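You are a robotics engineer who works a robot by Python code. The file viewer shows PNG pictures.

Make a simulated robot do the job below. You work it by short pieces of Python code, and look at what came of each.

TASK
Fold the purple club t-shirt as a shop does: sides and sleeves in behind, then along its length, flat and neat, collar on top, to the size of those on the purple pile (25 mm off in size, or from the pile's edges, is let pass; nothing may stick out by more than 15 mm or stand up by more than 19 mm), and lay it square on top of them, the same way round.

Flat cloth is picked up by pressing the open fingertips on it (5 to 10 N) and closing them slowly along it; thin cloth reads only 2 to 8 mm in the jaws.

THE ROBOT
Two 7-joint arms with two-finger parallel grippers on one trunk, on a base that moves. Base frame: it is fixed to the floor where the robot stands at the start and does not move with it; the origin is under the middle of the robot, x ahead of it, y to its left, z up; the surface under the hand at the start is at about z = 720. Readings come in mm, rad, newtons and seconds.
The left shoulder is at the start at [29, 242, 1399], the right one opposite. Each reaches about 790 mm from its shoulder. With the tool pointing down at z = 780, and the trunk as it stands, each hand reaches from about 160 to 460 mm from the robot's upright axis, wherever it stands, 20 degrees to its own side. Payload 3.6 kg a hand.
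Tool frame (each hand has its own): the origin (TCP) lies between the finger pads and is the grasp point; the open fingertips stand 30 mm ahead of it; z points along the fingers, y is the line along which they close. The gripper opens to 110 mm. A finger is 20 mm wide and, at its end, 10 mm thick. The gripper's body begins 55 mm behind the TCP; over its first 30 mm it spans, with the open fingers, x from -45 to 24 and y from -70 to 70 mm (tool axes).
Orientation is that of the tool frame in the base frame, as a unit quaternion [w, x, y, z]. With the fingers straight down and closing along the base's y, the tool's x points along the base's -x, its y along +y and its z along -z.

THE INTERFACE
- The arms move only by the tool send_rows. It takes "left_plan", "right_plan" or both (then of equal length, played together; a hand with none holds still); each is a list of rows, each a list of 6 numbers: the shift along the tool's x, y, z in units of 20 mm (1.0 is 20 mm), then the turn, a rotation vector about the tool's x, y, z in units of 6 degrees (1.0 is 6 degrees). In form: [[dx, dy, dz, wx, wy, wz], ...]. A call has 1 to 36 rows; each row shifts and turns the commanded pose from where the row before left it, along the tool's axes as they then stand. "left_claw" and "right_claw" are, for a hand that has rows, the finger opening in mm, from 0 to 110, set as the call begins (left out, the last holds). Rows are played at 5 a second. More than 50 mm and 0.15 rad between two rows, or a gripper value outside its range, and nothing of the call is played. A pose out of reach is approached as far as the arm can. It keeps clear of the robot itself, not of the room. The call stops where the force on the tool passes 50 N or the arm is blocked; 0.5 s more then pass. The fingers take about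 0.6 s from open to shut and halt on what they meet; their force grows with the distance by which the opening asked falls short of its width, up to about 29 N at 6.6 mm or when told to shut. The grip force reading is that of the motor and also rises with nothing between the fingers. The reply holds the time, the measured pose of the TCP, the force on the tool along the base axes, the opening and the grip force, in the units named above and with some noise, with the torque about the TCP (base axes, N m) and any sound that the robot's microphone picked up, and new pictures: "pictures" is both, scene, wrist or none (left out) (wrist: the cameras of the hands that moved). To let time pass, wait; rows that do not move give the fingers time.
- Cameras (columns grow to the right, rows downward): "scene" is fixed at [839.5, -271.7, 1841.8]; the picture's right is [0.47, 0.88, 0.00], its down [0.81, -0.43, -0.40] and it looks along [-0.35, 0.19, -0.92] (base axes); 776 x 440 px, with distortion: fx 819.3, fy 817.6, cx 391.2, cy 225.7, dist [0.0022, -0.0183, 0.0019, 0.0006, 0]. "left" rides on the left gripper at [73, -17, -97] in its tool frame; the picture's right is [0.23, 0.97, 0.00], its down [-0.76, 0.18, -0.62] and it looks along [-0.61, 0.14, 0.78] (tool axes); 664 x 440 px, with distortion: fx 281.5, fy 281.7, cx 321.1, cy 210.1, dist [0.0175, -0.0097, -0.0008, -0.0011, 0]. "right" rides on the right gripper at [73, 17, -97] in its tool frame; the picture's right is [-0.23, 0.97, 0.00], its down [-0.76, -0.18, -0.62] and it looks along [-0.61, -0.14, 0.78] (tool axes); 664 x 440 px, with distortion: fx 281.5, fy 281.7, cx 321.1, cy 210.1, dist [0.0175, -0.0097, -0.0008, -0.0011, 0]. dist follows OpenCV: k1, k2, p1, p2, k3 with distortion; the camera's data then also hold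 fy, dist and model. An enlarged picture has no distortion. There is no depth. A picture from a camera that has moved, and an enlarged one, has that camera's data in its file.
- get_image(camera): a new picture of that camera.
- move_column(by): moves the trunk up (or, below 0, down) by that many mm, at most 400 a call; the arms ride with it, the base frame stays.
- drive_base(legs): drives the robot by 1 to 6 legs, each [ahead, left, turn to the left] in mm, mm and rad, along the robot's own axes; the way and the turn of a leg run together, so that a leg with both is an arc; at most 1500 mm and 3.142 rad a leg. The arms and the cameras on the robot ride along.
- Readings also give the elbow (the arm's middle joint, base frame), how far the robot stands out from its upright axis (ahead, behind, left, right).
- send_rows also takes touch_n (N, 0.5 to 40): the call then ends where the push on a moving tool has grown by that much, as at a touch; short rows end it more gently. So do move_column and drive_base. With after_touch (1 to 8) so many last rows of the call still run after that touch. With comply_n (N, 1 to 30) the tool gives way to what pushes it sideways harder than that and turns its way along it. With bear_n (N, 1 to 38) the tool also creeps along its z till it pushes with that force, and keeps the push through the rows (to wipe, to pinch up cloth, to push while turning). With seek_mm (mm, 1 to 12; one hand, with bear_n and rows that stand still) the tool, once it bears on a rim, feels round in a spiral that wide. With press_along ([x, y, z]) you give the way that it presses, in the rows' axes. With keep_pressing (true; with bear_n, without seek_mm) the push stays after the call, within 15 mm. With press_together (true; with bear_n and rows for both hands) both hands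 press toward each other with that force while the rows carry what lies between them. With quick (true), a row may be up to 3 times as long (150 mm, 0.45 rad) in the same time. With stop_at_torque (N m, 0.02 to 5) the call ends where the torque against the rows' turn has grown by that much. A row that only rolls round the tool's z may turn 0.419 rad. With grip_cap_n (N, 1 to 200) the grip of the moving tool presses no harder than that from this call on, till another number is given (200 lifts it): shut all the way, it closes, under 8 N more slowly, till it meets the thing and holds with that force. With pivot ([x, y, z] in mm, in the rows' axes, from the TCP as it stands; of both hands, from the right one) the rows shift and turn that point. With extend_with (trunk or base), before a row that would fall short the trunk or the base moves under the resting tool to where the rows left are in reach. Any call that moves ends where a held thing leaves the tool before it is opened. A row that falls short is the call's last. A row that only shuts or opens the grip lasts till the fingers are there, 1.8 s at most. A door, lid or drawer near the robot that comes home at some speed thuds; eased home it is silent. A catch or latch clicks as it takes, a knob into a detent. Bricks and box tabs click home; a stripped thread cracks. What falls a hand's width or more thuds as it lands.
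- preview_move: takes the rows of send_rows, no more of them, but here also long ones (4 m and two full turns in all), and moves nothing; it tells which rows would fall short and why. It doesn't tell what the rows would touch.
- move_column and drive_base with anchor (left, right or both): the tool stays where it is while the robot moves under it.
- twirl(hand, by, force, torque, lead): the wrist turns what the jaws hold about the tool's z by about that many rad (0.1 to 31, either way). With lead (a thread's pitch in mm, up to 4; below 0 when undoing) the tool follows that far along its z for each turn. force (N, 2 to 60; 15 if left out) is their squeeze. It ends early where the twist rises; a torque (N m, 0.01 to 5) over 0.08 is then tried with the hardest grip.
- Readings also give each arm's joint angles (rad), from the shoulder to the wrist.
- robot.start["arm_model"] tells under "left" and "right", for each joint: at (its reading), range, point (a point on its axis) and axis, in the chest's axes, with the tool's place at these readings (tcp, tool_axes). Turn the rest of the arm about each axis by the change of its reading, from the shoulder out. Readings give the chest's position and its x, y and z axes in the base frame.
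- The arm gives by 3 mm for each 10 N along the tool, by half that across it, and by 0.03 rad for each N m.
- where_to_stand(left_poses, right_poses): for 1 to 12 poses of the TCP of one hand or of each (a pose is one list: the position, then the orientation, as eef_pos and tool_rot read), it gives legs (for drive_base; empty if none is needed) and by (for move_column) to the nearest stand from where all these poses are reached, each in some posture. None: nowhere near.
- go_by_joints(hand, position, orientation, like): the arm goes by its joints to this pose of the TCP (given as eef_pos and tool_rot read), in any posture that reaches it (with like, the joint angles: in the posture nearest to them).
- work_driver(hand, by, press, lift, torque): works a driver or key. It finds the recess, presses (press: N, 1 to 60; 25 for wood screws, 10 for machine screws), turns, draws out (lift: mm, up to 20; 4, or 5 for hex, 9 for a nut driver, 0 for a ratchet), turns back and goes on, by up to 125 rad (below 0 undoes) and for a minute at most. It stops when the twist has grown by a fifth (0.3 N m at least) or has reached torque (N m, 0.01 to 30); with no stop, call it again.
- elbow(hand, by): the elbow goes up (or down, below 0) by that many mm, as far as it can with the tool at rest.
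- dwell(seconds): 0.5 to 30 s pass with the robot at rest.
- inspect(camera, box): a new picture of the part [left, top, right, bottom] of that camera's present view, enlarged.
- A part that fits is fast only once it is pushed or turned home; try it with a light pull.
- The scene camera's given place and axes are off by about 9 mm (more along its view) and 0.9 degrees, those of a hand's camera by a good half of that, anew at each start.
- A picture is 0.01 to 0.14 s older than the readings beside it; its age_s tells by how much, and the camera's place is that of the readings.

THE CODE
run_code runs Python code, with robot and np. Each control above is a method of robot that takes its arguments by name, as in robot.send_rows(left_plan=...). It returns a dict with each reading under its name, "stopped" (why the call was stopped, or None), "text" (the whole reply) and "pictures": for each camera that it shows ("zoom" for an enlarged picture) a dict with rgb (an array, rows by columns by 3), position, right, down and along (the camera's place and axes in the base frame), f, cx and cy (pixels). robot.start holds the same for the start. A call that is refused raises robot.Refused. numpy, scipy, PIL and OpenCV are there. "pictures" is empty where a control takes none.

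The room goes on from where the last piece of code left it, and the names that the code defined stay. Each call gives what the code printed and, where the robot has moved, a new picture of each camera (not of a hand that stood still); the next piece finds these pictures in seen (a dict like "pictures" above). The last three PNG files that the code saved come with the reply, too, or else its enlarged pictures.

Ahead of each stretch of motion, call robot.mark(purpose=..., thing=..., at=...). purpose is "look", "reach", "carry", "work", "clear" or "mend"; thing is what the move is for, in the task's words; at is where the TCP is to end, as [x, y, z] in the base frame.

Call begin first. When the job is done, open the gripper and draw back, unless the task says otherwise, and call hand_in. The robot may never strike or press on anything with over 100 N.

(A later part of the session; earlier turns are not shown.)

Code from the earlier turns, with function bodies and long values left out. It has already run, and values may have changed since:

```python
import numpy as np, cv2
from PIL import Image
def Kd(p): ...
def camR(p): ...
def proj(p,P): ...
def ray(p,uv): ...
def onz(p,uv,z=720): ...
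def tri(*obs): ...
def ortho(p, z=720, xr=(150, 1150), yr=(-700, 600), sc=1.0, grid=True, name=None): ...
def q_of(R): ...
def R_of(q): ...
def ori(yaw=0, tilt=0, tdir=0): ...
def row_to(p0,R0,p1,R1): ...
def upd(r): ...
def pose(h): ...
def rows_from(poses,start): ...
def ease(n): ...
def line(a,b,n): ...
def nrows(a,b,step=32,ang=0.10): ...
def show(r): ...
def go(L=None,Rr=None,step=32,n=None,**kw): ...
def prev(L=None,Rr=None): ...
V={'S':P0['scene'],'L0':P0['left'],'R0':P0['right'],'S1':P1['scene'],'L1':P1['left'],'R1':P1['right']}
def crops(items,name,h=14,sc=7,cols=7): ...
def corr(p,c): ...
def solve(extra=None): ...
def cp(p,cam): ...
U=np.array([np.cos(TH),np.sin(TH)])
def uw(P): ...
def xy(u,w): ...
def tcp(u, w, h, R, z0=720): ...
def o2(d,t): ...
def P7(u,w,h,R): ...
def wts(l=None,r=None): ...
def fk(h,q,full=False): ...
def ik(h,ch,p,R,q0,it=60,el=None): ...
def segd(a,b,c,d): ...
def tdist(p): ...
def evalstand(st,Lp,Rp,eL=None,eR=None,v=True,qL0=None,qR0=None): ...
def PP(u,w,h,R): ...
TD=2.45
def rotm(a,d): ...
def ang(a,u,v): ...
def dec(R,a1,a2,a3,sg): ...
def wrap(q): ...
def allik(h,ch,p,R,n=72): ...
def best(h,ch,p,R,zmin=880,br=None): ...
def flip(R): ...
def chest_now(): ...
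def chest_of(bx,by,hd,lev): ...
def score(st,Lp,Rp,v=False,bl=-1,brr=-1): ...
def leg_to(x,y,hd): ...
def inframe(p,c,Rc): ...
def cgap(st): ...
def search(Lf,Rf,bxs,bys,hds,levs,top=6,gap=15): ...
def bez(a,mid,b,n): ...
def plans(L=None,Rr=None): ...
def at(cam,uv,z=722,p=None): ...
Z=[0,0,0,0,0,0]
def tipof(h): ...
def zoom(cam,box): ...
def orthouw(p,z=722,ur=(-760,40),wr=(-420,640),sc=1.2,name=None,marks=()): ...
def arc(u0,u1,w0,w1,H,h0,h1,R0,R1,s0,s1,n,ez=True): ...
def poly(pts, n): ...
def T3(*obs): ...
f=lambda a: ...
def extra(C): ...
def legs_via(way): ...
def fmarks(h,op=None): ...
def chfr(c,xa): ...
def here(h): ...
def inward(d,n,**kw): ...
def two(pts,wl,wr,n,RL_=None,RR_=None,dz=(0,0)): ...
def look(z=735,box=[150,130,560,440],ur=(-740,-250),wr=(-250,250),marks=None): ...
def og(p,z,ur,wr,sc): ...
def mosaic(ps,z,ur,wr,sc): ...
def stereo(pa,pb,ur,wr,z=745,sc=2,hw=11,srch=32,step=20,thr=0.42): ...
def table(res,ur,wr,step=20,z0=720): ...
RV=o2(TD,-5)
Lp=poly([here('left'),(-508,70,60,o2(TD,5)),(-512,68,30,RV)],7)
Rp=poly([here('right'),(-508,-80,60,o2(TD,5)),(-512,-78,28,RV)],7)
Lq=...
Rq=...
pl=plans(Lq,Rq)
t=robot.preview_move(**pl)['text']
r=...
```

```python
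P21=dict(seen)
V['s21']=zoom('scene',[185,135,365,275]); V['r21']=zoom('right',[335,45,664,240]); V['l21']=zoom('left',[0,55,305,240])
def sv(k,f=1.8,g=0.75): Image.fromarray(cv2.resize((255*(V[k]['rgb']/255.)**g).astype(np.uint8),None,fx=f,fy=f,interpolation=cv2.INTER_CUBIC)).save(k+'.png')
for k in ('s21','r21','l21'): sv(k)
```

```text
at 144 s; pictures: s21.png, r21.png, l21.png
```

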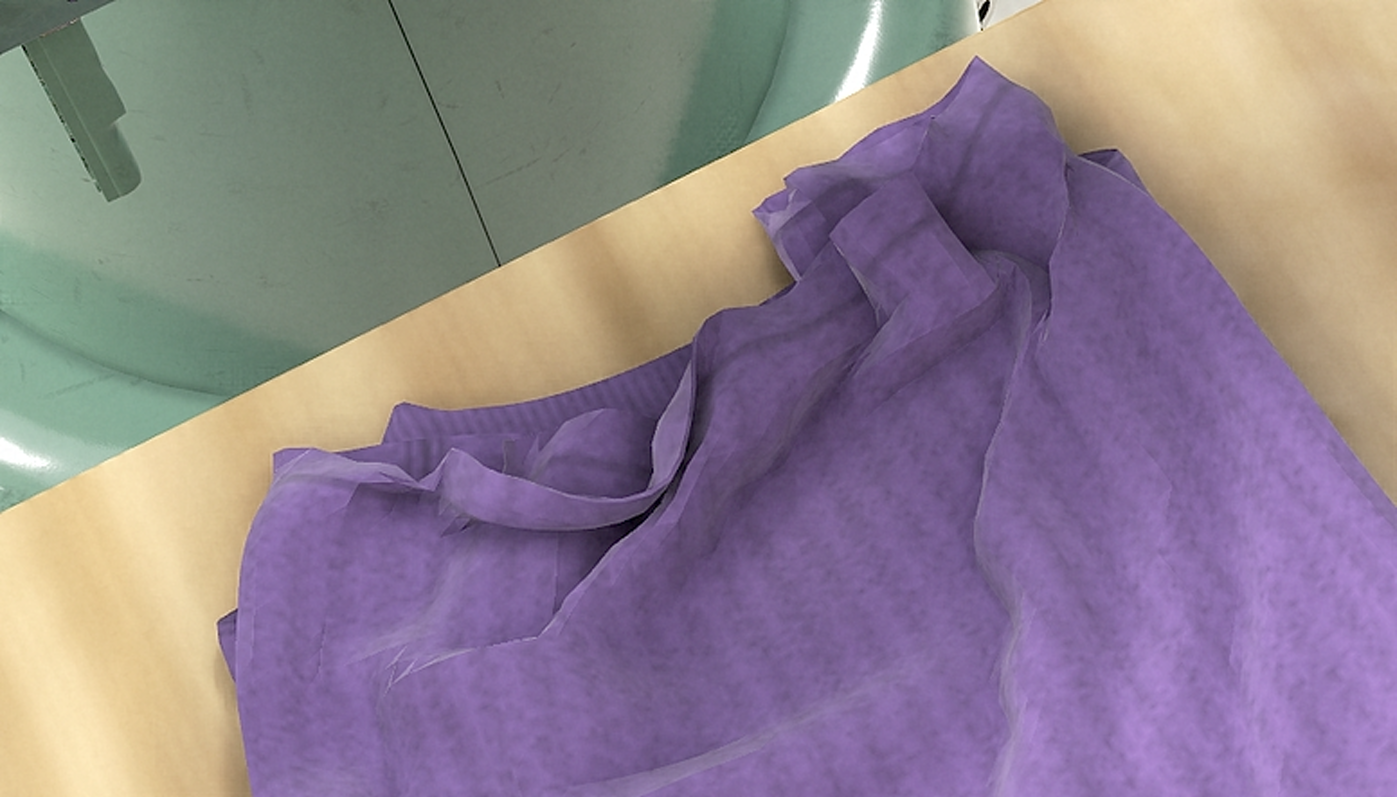

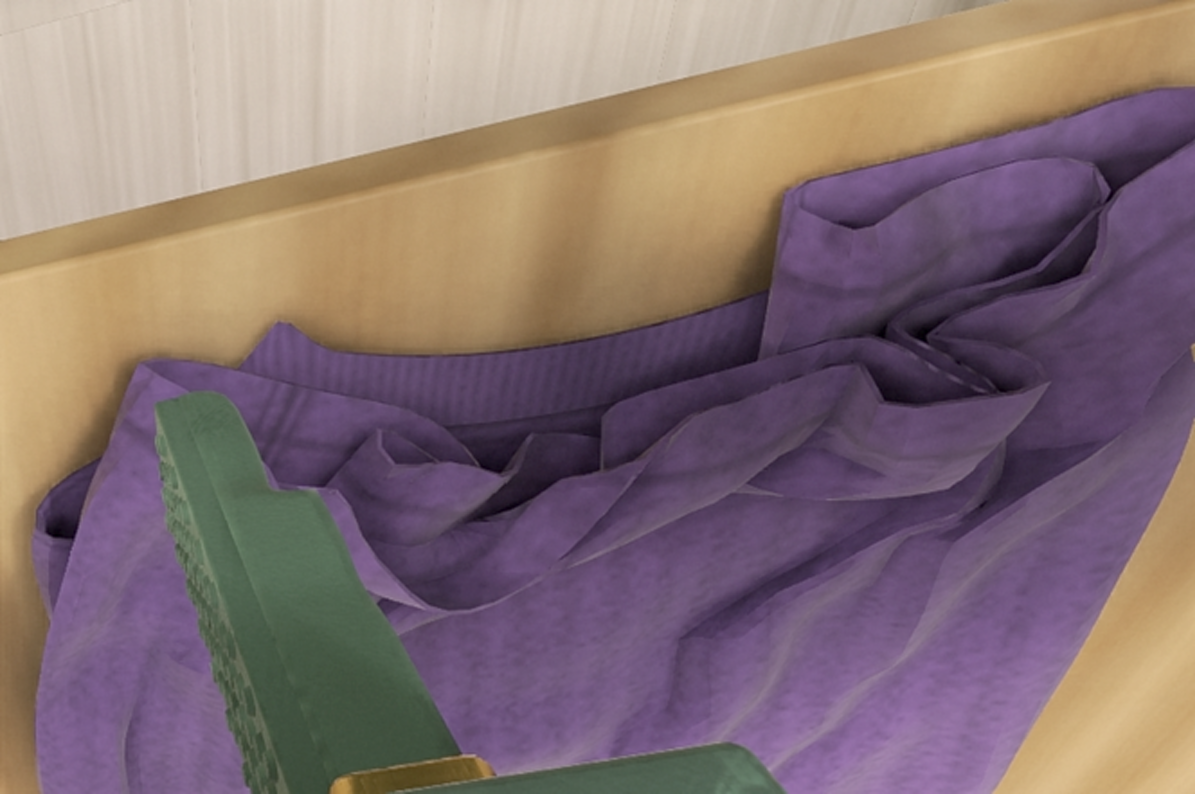

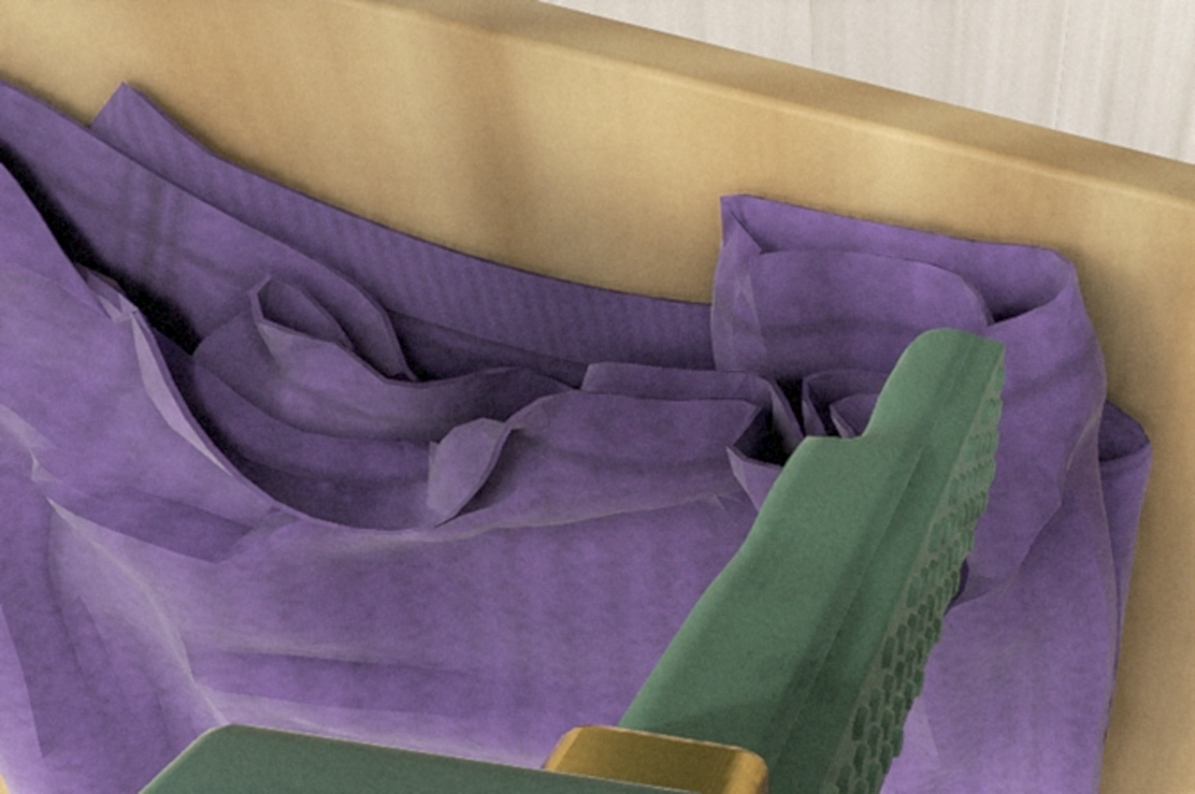

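```python
lg=legs_via([(-5,-218,2.45)])
robot.mark(purpose='reach',thing='fold edge of the purple t-shirt',at=[560,-90,760])
r=upd(robot.drive_base(legs=lg)); show(r); print(tipof('left'),tipof('right'))
def oL(t): return ori(TD-90,t,TD)
def oR(t): return ori(TD+90,t,TD)
Lp=poly([here('left'),(-385,100,85,oL(0)),(-371,96,52,oL(0))],18); Rp=poly([here('right'),(-385,-114,85,oR(0)),(-371,-110,52,oR(0))],18)
pl=plans(Lp,Rp); print(max(np.linalg.norm(x[3:]) for x in pl['right_plan']+pl['left_plan'])*0.1047)
print(robot.preview_move(**plans(Lp+[PP(-371,96,6,oL(0))],Rp+[PP(-371,-110,6,oR(0))]))['text'])
```

```text
chest gaps [209, 192, 174, 157, 140, 123, 106, 89, 71, 54]
t 146.6 stopped: None
left [372.4 -58.4 856. ] z [ 0.08  0.01 -1.  ] y [-0.04  1.    0.  ] F [0.1, 0.3, -0.2] open 59.8 grip 0.0 elbow [372.0, 222.0, 983.0] q [1.798, 0.696, -1.274, 2.471, 2.419, -2.262, 2.569]
right [ 383.3 -337.8  856. ] z [ 0.09  0.   -1.  ] y [-0.04  1.    0.  ] F [-0.1, -0.2, -0.2] open 59.8 grip 0.1 elbow [394.8, -625.0, 1077.8] q [2.222, 0.723, -1.696, 2.48, 2.22, -1.752, 2.285]
base [-4.4, -213.0, 0.041] chest [116.5, -210.0, 1012.8] [0.9379, 0.0403, -0.3445] travel [-126.0, 637.0] out [460.0, 310.0, 490.0, 490.0]
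[-553.6  136.5  825.3] [-554.4 -143.2  825.2]
0.13202220111632956
every row is in reach
at 147 s; pictures: scene, right, left
```

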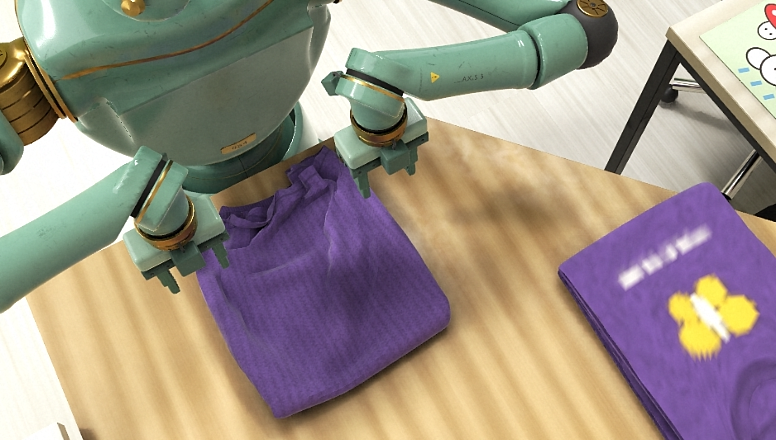

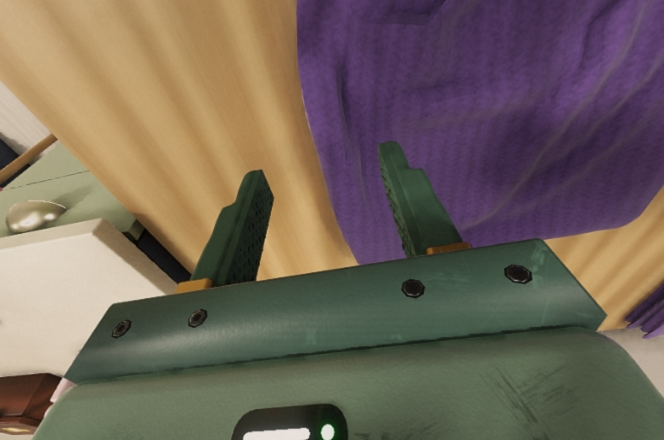

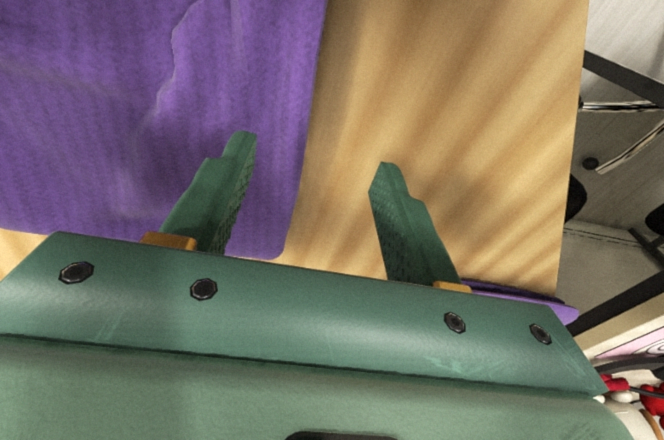

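```python
r=upd(robot.send_rows(**pl,left_claw=48,right_claw=48)); show(r); print(tipof('left'),tipof('right'))
P22={h:robot.get_image(camera=h)['pictures'][h] for h in ('left','right','scene')}
a=orthouw(cp(P22['left'],'left'),z=737,ur=(-440,-300),wr=(20,170),sc=4,marks=fmarks('left'))
b=orthouw(cp(P22['right'],'right'),z=737,ur=(-440,-300),wr=(-180,-30),sc=4,marks=fmarks('right'))
Image.fromarray(np.hstack([a,b])).save('o.png')
```

```text
t 150.6 stopped: None
left [558.3 -90.2 802.4] z [-0.    0.01 -1.  ] y [1.   0.05 0.  ] F [-0.4, 0.4, 0.1] open 47.8 grip 0.0 elbow [402.0, 138.8, 912.0] q [1.553, 0.389, -1.112, 1.641, 2.168, -2.431, 0.483]
right [ 567.1 -296.5  801.5] z [ 0. -0. -1.] y [-1.   -0.04  0.  ] F [0.1, -0.1, 0.2] open 47.8 grip 0.0 elbow [436.0, -552.2, 959.9] q [1.738, 0.464, -1.37, 1.649, 2.135, -2.105, 0.309]
base [-4.6, -213.0, 0.041] chest [115.5, -210.0, 1013.3] [0.9383, 0.0403, -0.3434] travel [-126.0, 637.0] out [630.0, 310.0, 410.0, 420.0]
["left joints allow a turn about the tool's z of: [3.665, -3.491]", "right joints allow a turn about the tool's z of: [3.491, -3.665]"]
[-371.6   96.8  772.3] [-371.6 -109.9  771.5]
at 151 s; pictures: scene, right, left, o.png
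```

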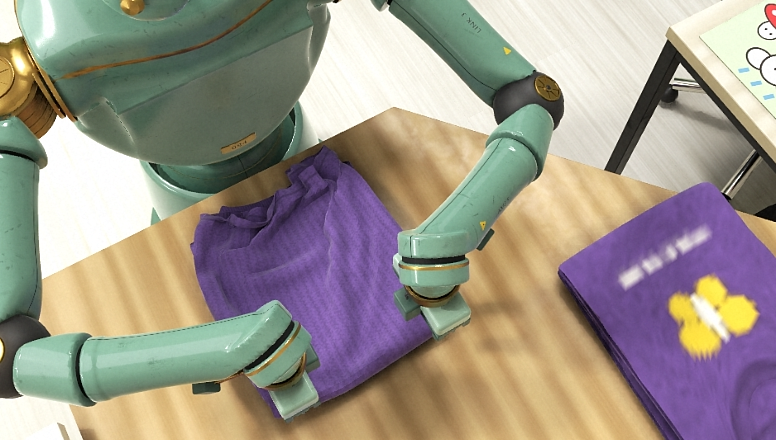

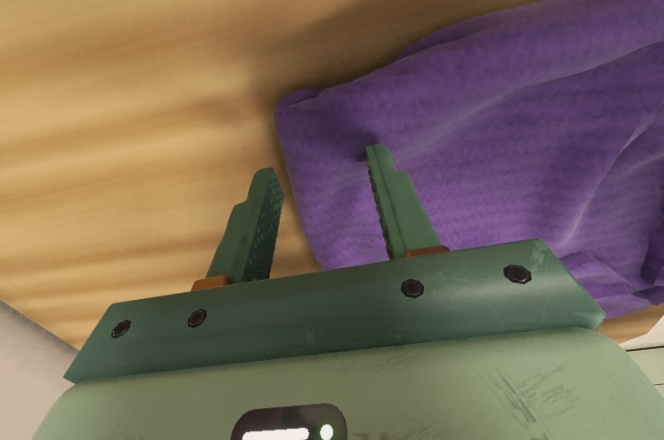

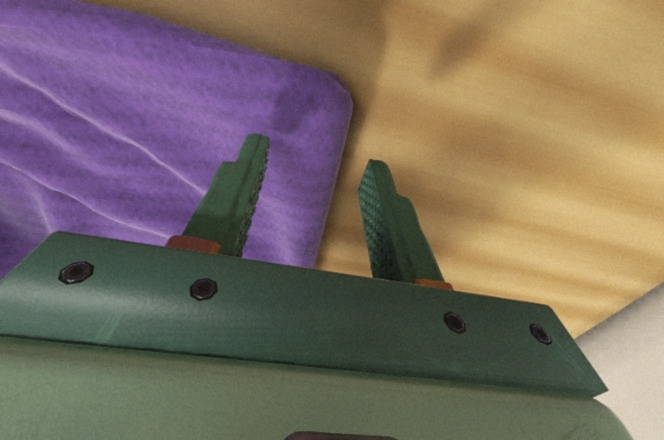

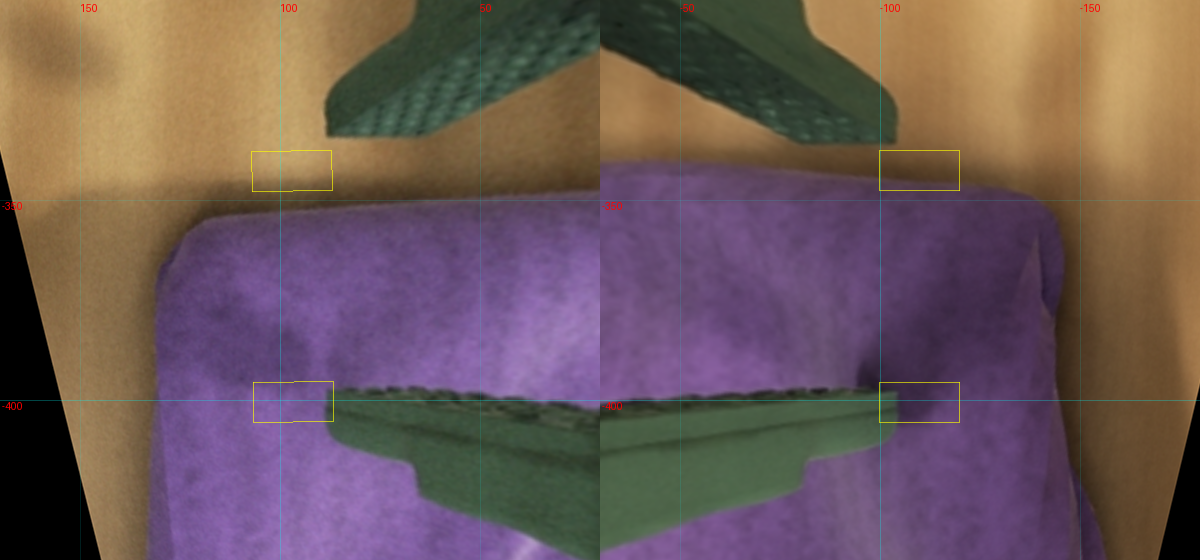

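```python
Lp=poly([here('left'),(-371,97,14,oL(0))],6); Rp=poly([here('right'),(-364,-110,42,oR(0)),(-364,-110,14,oR(0))],6)
r=upd(robot.send_rows(**plans(Lp,Rp))); 
r=upd(robot.send_rows(left_plan=[Z]*6,right_plan=[Z]*6,bear_n=8)); show(r); print(tipof('left'),tipof('right'))
```

```text
t 153.9 stopped: None
left [558.9 -90.1 758.6] z [ 0.   -0.01 -1.  ] y [ 1.    0.04 -0.  ] F [-0.3, 0.7, 6.0] open 48.0 grip 0.1 elbow [388.0, 132.1, 873.0] q [1.41, 0.367, -1.044, 1.621, 2.005, -2.402, 0.387]
right [ 574.9 -296.6  760.6] z [-0.  0. -1.] y [-1.   -0.04 -0.  ] F [0.7, -0.1, 6.4] open 47.7 grip 0.0 elbow [432.2, -548.1, 931.1] q [1.641, 0.449, -1.356, 1.597, 2.005, -2.04, 0.223]
base [-4.6, -213.0, 0.041] chest [114.6, -209.8, 1013.2] [0.9386, 0.0403, -0.3428] travel [-126.0, 637.0] out [630.0, 310.0, 400.0, 420.0]
["left joints allow a turn about the tool's z of: [3.491, -2.793]", "right joints allow a turn about the tool's z of: [3.316, -3.491]"]
[-371.    96.5  728.5] [-363.8 -110.2  730.6]
at 154 s; pictures: scene, right, left
```

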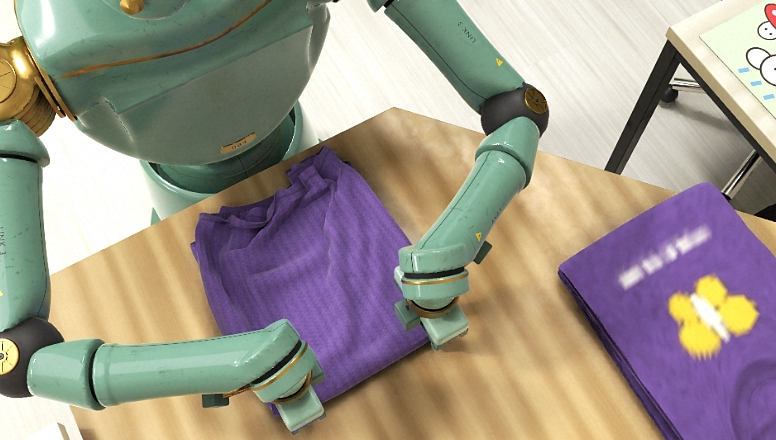

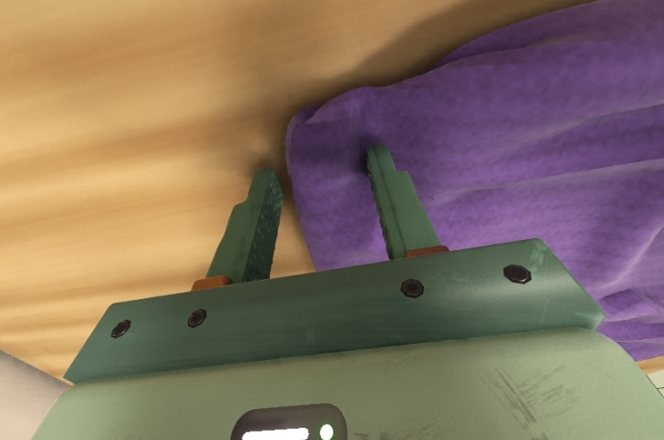

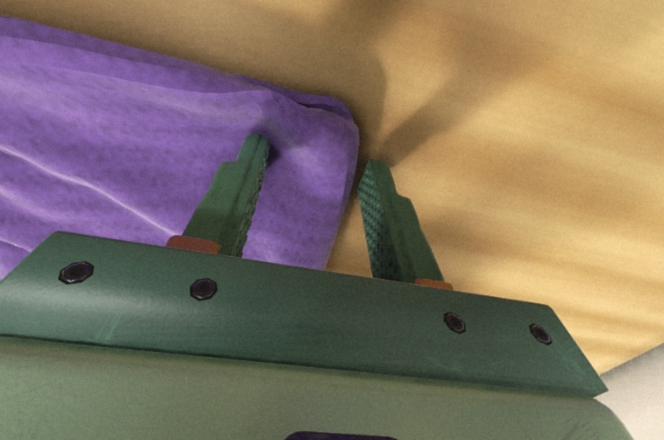

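```python
robot.mark(purpose='work',thing='pinch the fold edge of the purple t-shirt',at=[float(v) for v in pose('left')[0]])
r=upd(robot.send_rows(left_plan=[Z]*7,right_plan=[Z]*7,bear_n=8,left_claw=0,right_claw=0,grip_cap_n=25)); show(r); print(tipof('left'),tipof('right'))
V['r23']=zoom('right',[220,60,440,220]); V['l23']=zoom('left',[200,60,420,220])
Image.fromarray(np.hstack([cv2.resize((255*(V[k]['rgb']/255.)**0.75).astype(np.uint8),(664,440)) for k in ('r23','l23')])).save('z.png')
```

```text
t 156.9 stopped: None
left [558.6 -89.9 758.7] z [ 0.01 -0.01 -1.  ] y [1.   0.04 0.01] F [0.7, 0.2, 7.7] open 7.0 grip 24.6 elbow [388.0, 132.9, 871.9] q [1.408, 0.37, -1.044, 1.628, 1.997, -2.398, 0.386]
right [ 574.1 -295.8  760.5] z [ 0.  0. -1.] y [-1.   -0.04 -0.  ] F [-0.1, 0.2, 7.8] open 6.6 grip 24.7 elbow [432.1, -547.8, 931.9] q [1.642, 0.449, -1.36, 1.6, 2.004, -2.04, 0.229]
base [-4.6, -213.0, 0.041] chest [114.4, -209.8, 1013.2] [0.9386, 0.0404, -0.3426] travel [-126.0, 637.0] out [630.0, 310.0, 410.0, 420.0]
["left joints allow a turn about the tool's z of: [3.491, -2.793]", "right joints allow a turn about the tool's z of: [3.316, -3.491]"]
[-371.1   96.7  728.6] [-364.5 -109.4  730.5]
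at 157 s; pictures: scene, right, left, z.png
```

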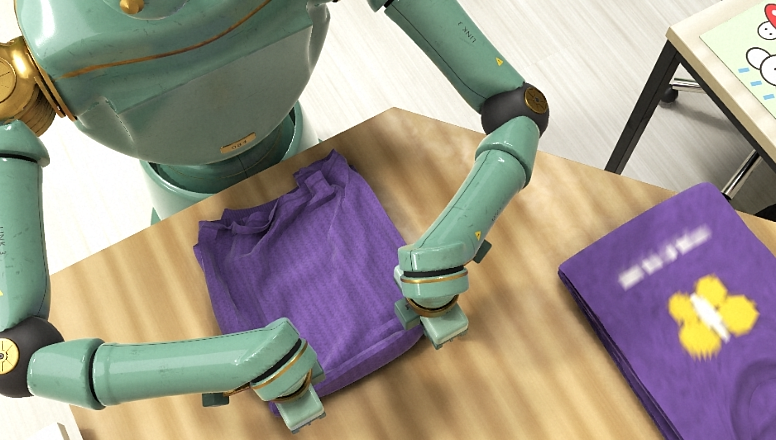

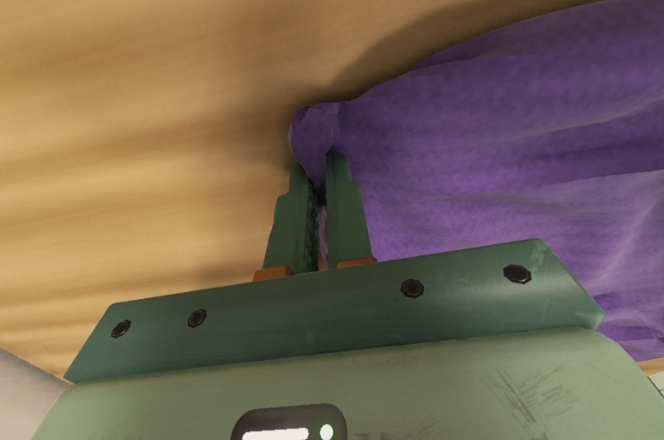

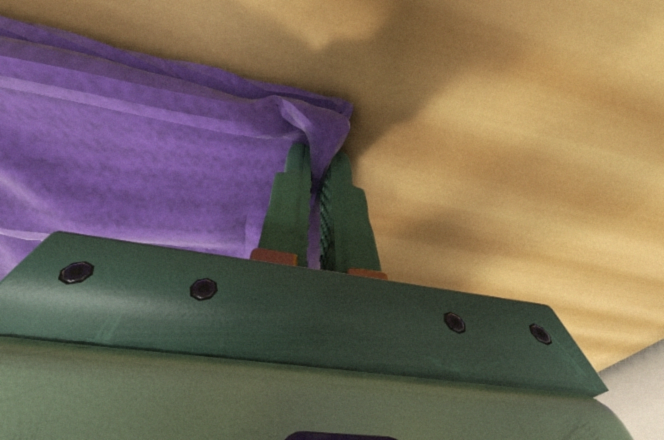

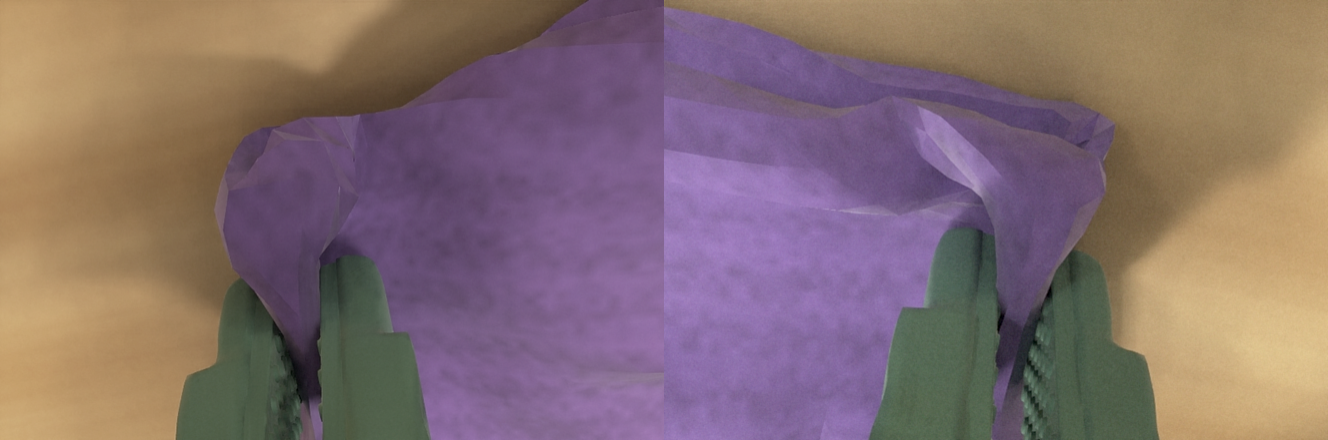

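```python
robot.mark(purpose='carry',thing='folded purple t-shirt to the purple pile',at=[580,250,790])
r=upd(robot.move_column(by=185)); show(r); print(tipof('left'),tipof('right'))
zs=look(z=725)
```

```text
t 159.8 stopped: None
left [559.2 -90.8 938.9] z [ 0.   -0.01 -1.  ] y [1.   0.03 0.  ] F [-0.3, 0.1, -0.2] open 6.7 grip 23.7 elbow [345.0, 105.9, 1120.2] q [1.436, 0.297, -1.323, 1.223, 1.927, -1.99, -0.038]
right [ 575.2 -295.9  940.4] z [ 0.01  0.   -1.  ] y [-1.   -0.04 -0.01] F [0.1, 0.3, -0.2] open 6.4 grip 24.6 elbow [374.0, -507.0, 1134.0] q [1.491, 0.304, -1.405, 1.19, 1.958, -1.92, -0.084]
base [-4.5, -213.0, 0.041] chest [42.1, -213.0, 1198.2] [0.9894, 0.0425, -0.1385] travel [-311.0, 452.0] out [630.0, 310.0, 380.0, 380.0]
[-370.6   95.8  908.8] [-363.3 -109.5  910.3]
at 160 s; pictures: scene, right, left, o.png, z.png
```

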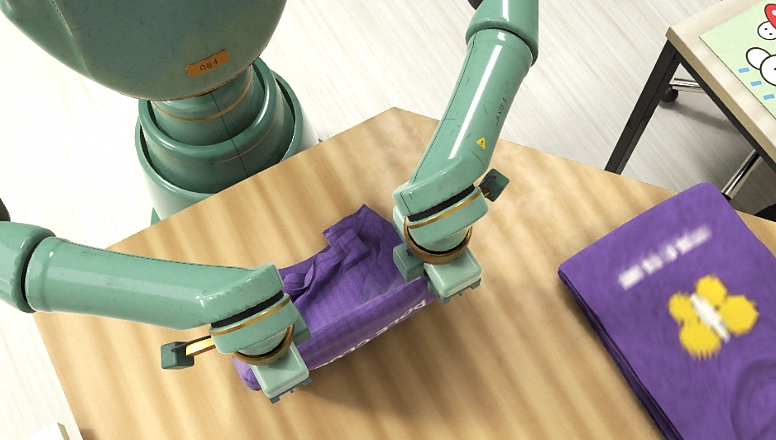

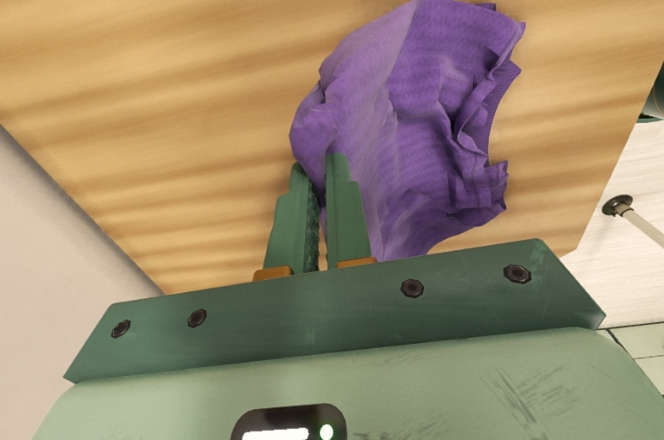

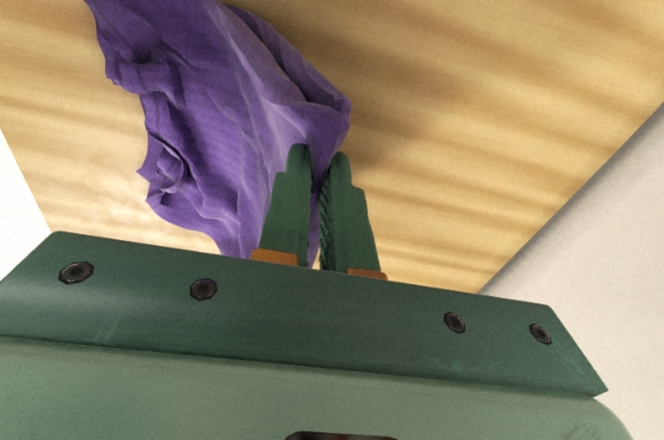

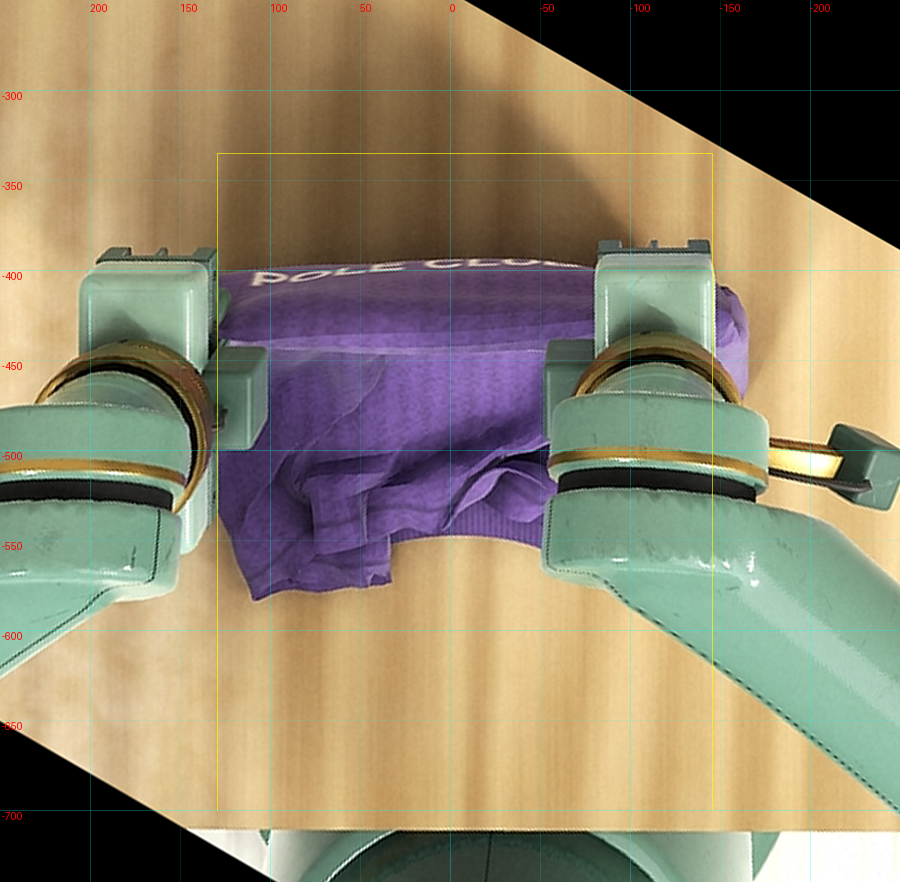

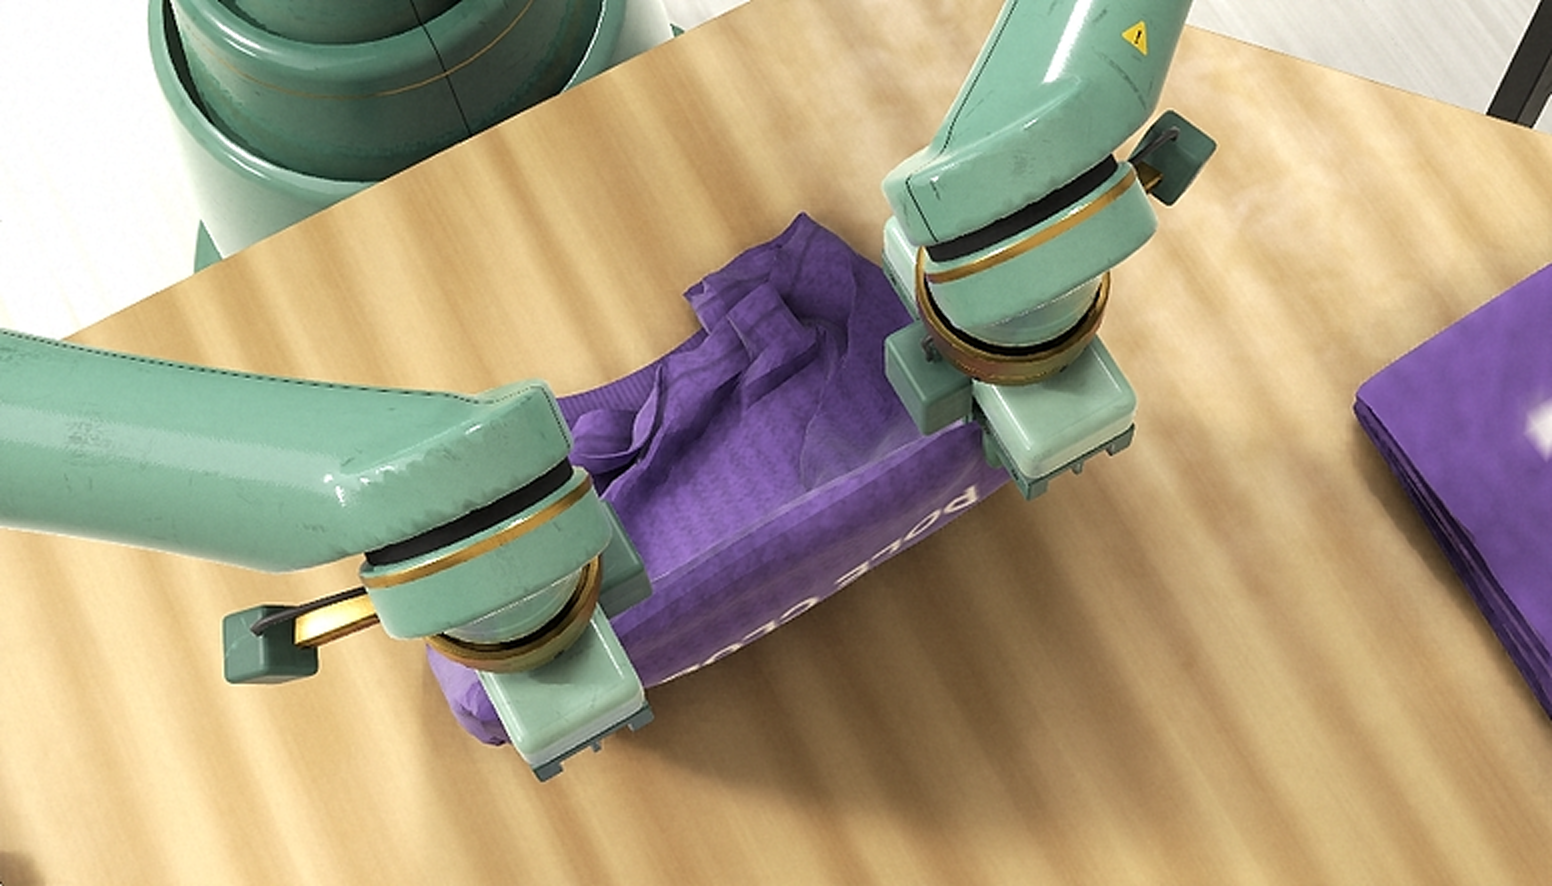

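```python
Lp=poly([here('left'),(-400,96,300,oL(8)),(-400,96,388,oL(35))],16); Rp=poly([here('right'),(-393,-109.5,302,oR(8)),(-393,-109.5,390,oR(35))],16)
pl=plans(Lp,Rp); t=robot.preview_move(**pl)['text']; print(t)
if 'every row' in t:
    r=upd(robot.send_rows(**pl)); r=upd(robot.dwell(seconds=1.0)); show(r); print(tipof('left'),tipof('right'))
V['r24']=zoom('right',[230,0,664,290]); V['l24']=zoom('left',[0,0,434,290]); V['s24']=zoom('scene',[200,220,520,440])
for k in ('s24','r24','l24'): sv(k,1.7)
```

```text
every row is in reach
t 165.1 stopped: None
left [ 512.9  -92.7 1136.4] z [ 0.57  0.03 -0.82] y [0.82 0.04 0.57] F [-0.1, -0.1, -0.7] open 6.7 grip 23.1 elbow [329.1, 171.2, 1219.1] q [1.766, 0.518, -1.318, 1.937, 1.834, -2.105, 0.48]
right [ 528.9 -298.  1138.7] z [ 0.57  0.02 -0.82] y [-0.82 -0.03 -0.57] F [-0.4, 0.1, -0.3] open 6.2 grip 23.8 elbow [356.0, -578.0, 1233.1] q [1.822, 0.541, -1.377, 1.916, 1.824, -2.018, 0.419]
base [-4.6, -213.0, 0.041] chest [41.6, -213.1, 1198.0] [0.9895, 0.0425, -0.1383] travel [-311.0, 452.0] out [560.0, 310.0, 440.0, 440.0]
[-400.    96.2 1108.9] [-392.8 -109.8 1111.2]
at 167 s; pictures: scene, right, left, s24.png, r24.png, l24.png
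```

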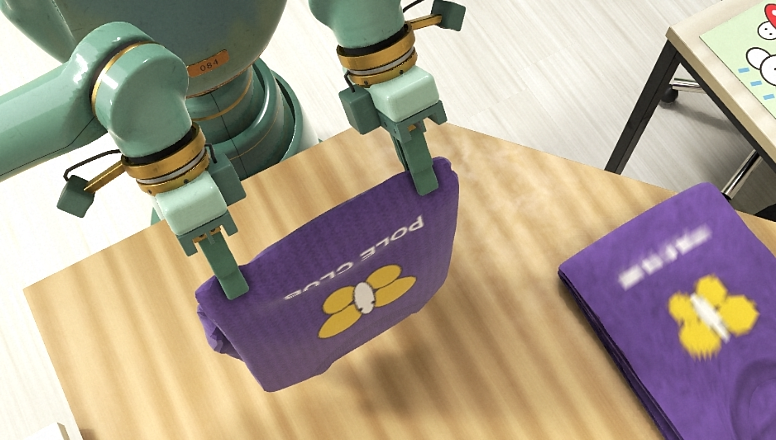

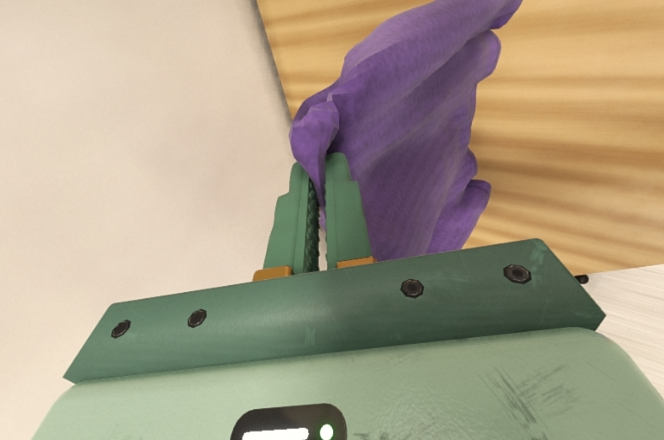

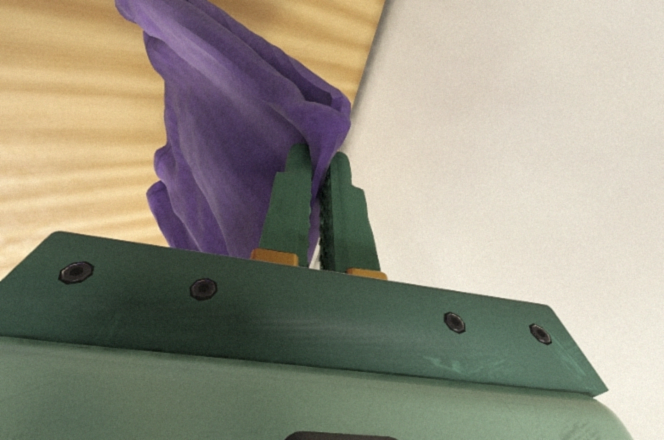

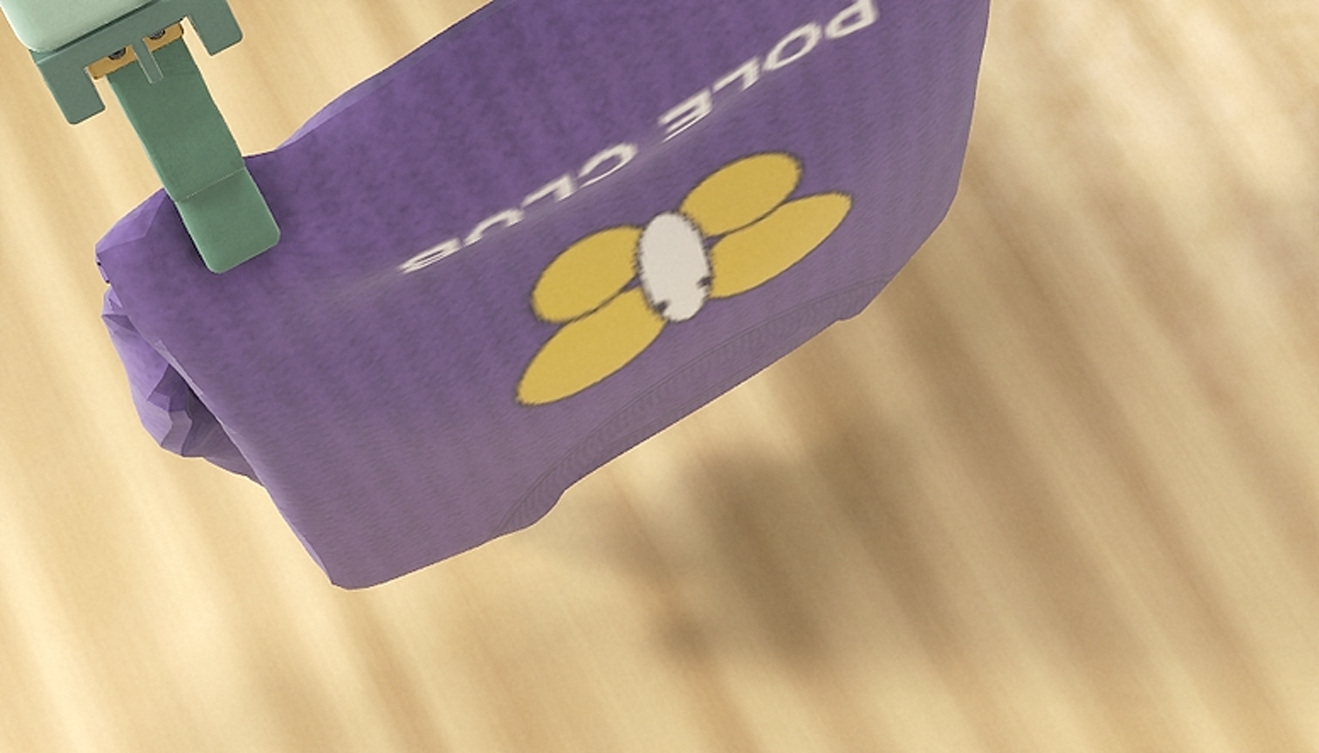

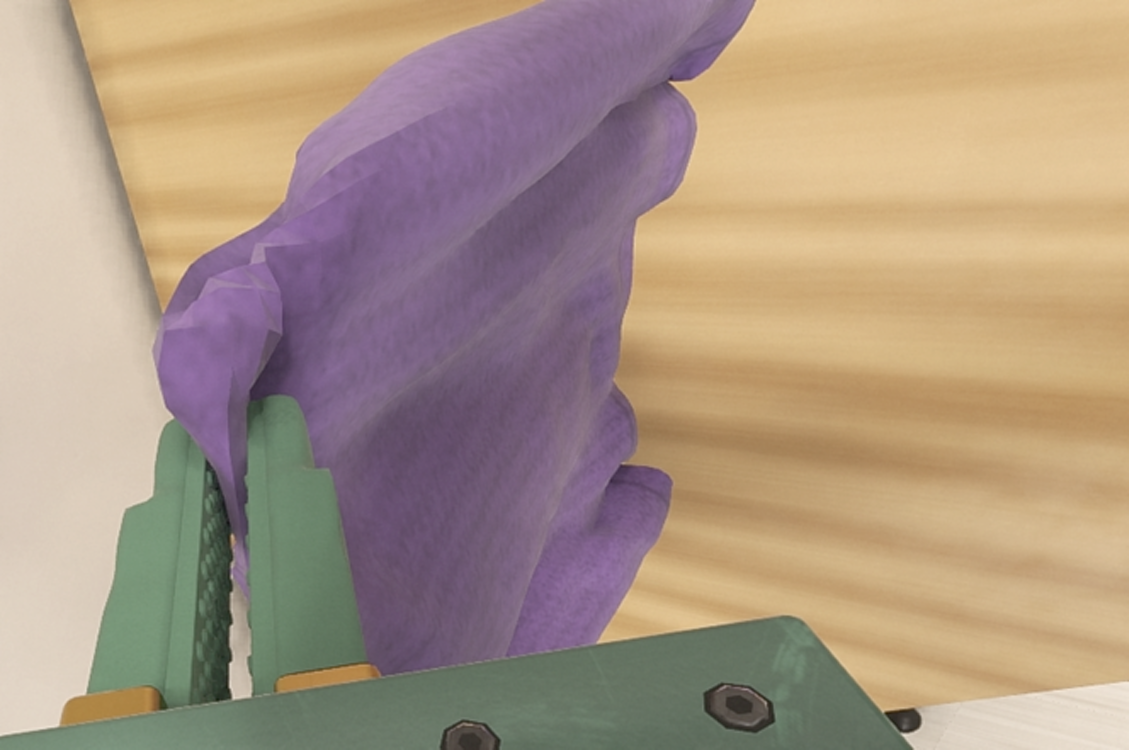

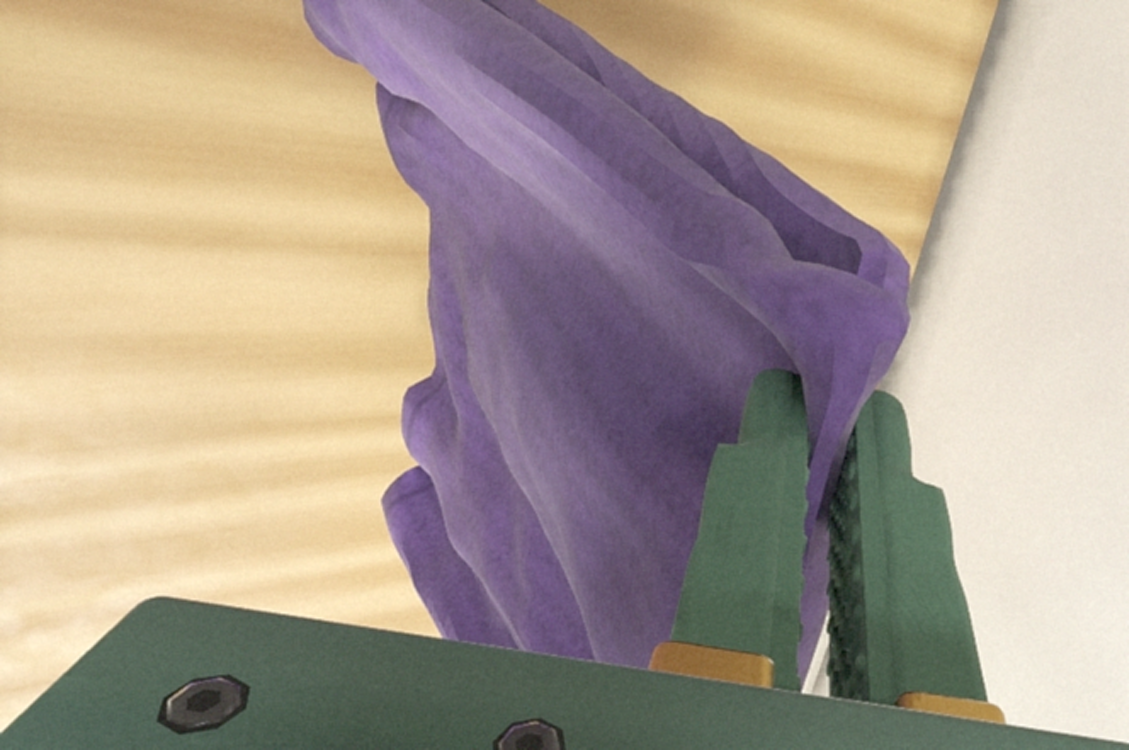

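```python
P24=dict(seen)
g=lambda a,f=1.7:(np.array(a)+.5)/f-.5
r24,l24,s24=V['r24'],V['l24'],V['s24']
print('right wave',T3((r24,g((695,125))),(l24,g((403,415)))))
print('left wave',T3((r24,g((636,425))),(l24,g((378,92)))))
print('left corner',T3((r24,g((672,485))),(l24,g((305,12)))))
print('right corner',T3((r24,g((750,8))),(l24,g((383,497)))))
def onu(p,uv,u):
    d=ray(p,uv)[0]; c=p['position']; t=(u-uw(c)[0])/(d[:2]@U); X=c+t*d; return np.r_[uw(X),X[2]].round(0)
for u in (-375,-390,-405):
    print(u,[(nm,onu(s24,g(a),u).tolist()) for nm,a in (('tipR',(545,520)),('tipL',(855,318)),('shR',(340,588)),('shL',(952,205)))])
print('bulge',[onu(s24,g((165,452)),u).tolist() for u in (-400,-420,-440)],'edge',[onu(s24,g((215,420)),u).tolist() for u in (-385,)])
sv_=zoom('scene',[170,260,300,400]); V['s24b']=sv_; sv('s24b',1.5)
```

```text
right wave (array([-423.8,  -87.9,  799.7]), [[-1.4, 0.3], [-1.2, 0.0]])
left wave (array([-414.7,   71.8,  794.3]), [[0.1, 0.0], [0.1, 0.0]])
left corner (array([-439.2,   99.8,  810. ]), [[-0.3, 0.0], [-0.6, -0.1]])
right corner (array([-440.3, -130.9,  814.8]), [[0.6, -0.1], [0.3, -0.1]])
-375 [('tipR', [-375.0, -61.0, 765.0]), ('tipL', [-375.0, 78.0, 804.0]), ('shR', [-375.0, -140.0, 823.0]), ('shL', [-375.0, 118.0, 877.0])]
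-390 [('tipR', [-390.0, -59.0, 706.0]), ('tipL', [-390.0, 88.0, 748.0]), ('shR', [-390.0, -142.0, 768.0]), ('shL', [-390.0, 130.0, 824.0])]
-405 [('tipR', [-405.0, -57.0, 648.0]), ('tipL', [-405.0, 98.0, 692.0]), ('shR', [-405.0, -144.0, 713.0]), ('shL', [-405.0, 142.0, 772.0])]
bulge [[-400.0, -163.0, 975.0], [-420.0, -167.0, 918.0], [-440.0, -171.0, 861.0]] edge [[-385.0, -143.0, 1022.0]]
at 170 s; pictures: s24b.png
```

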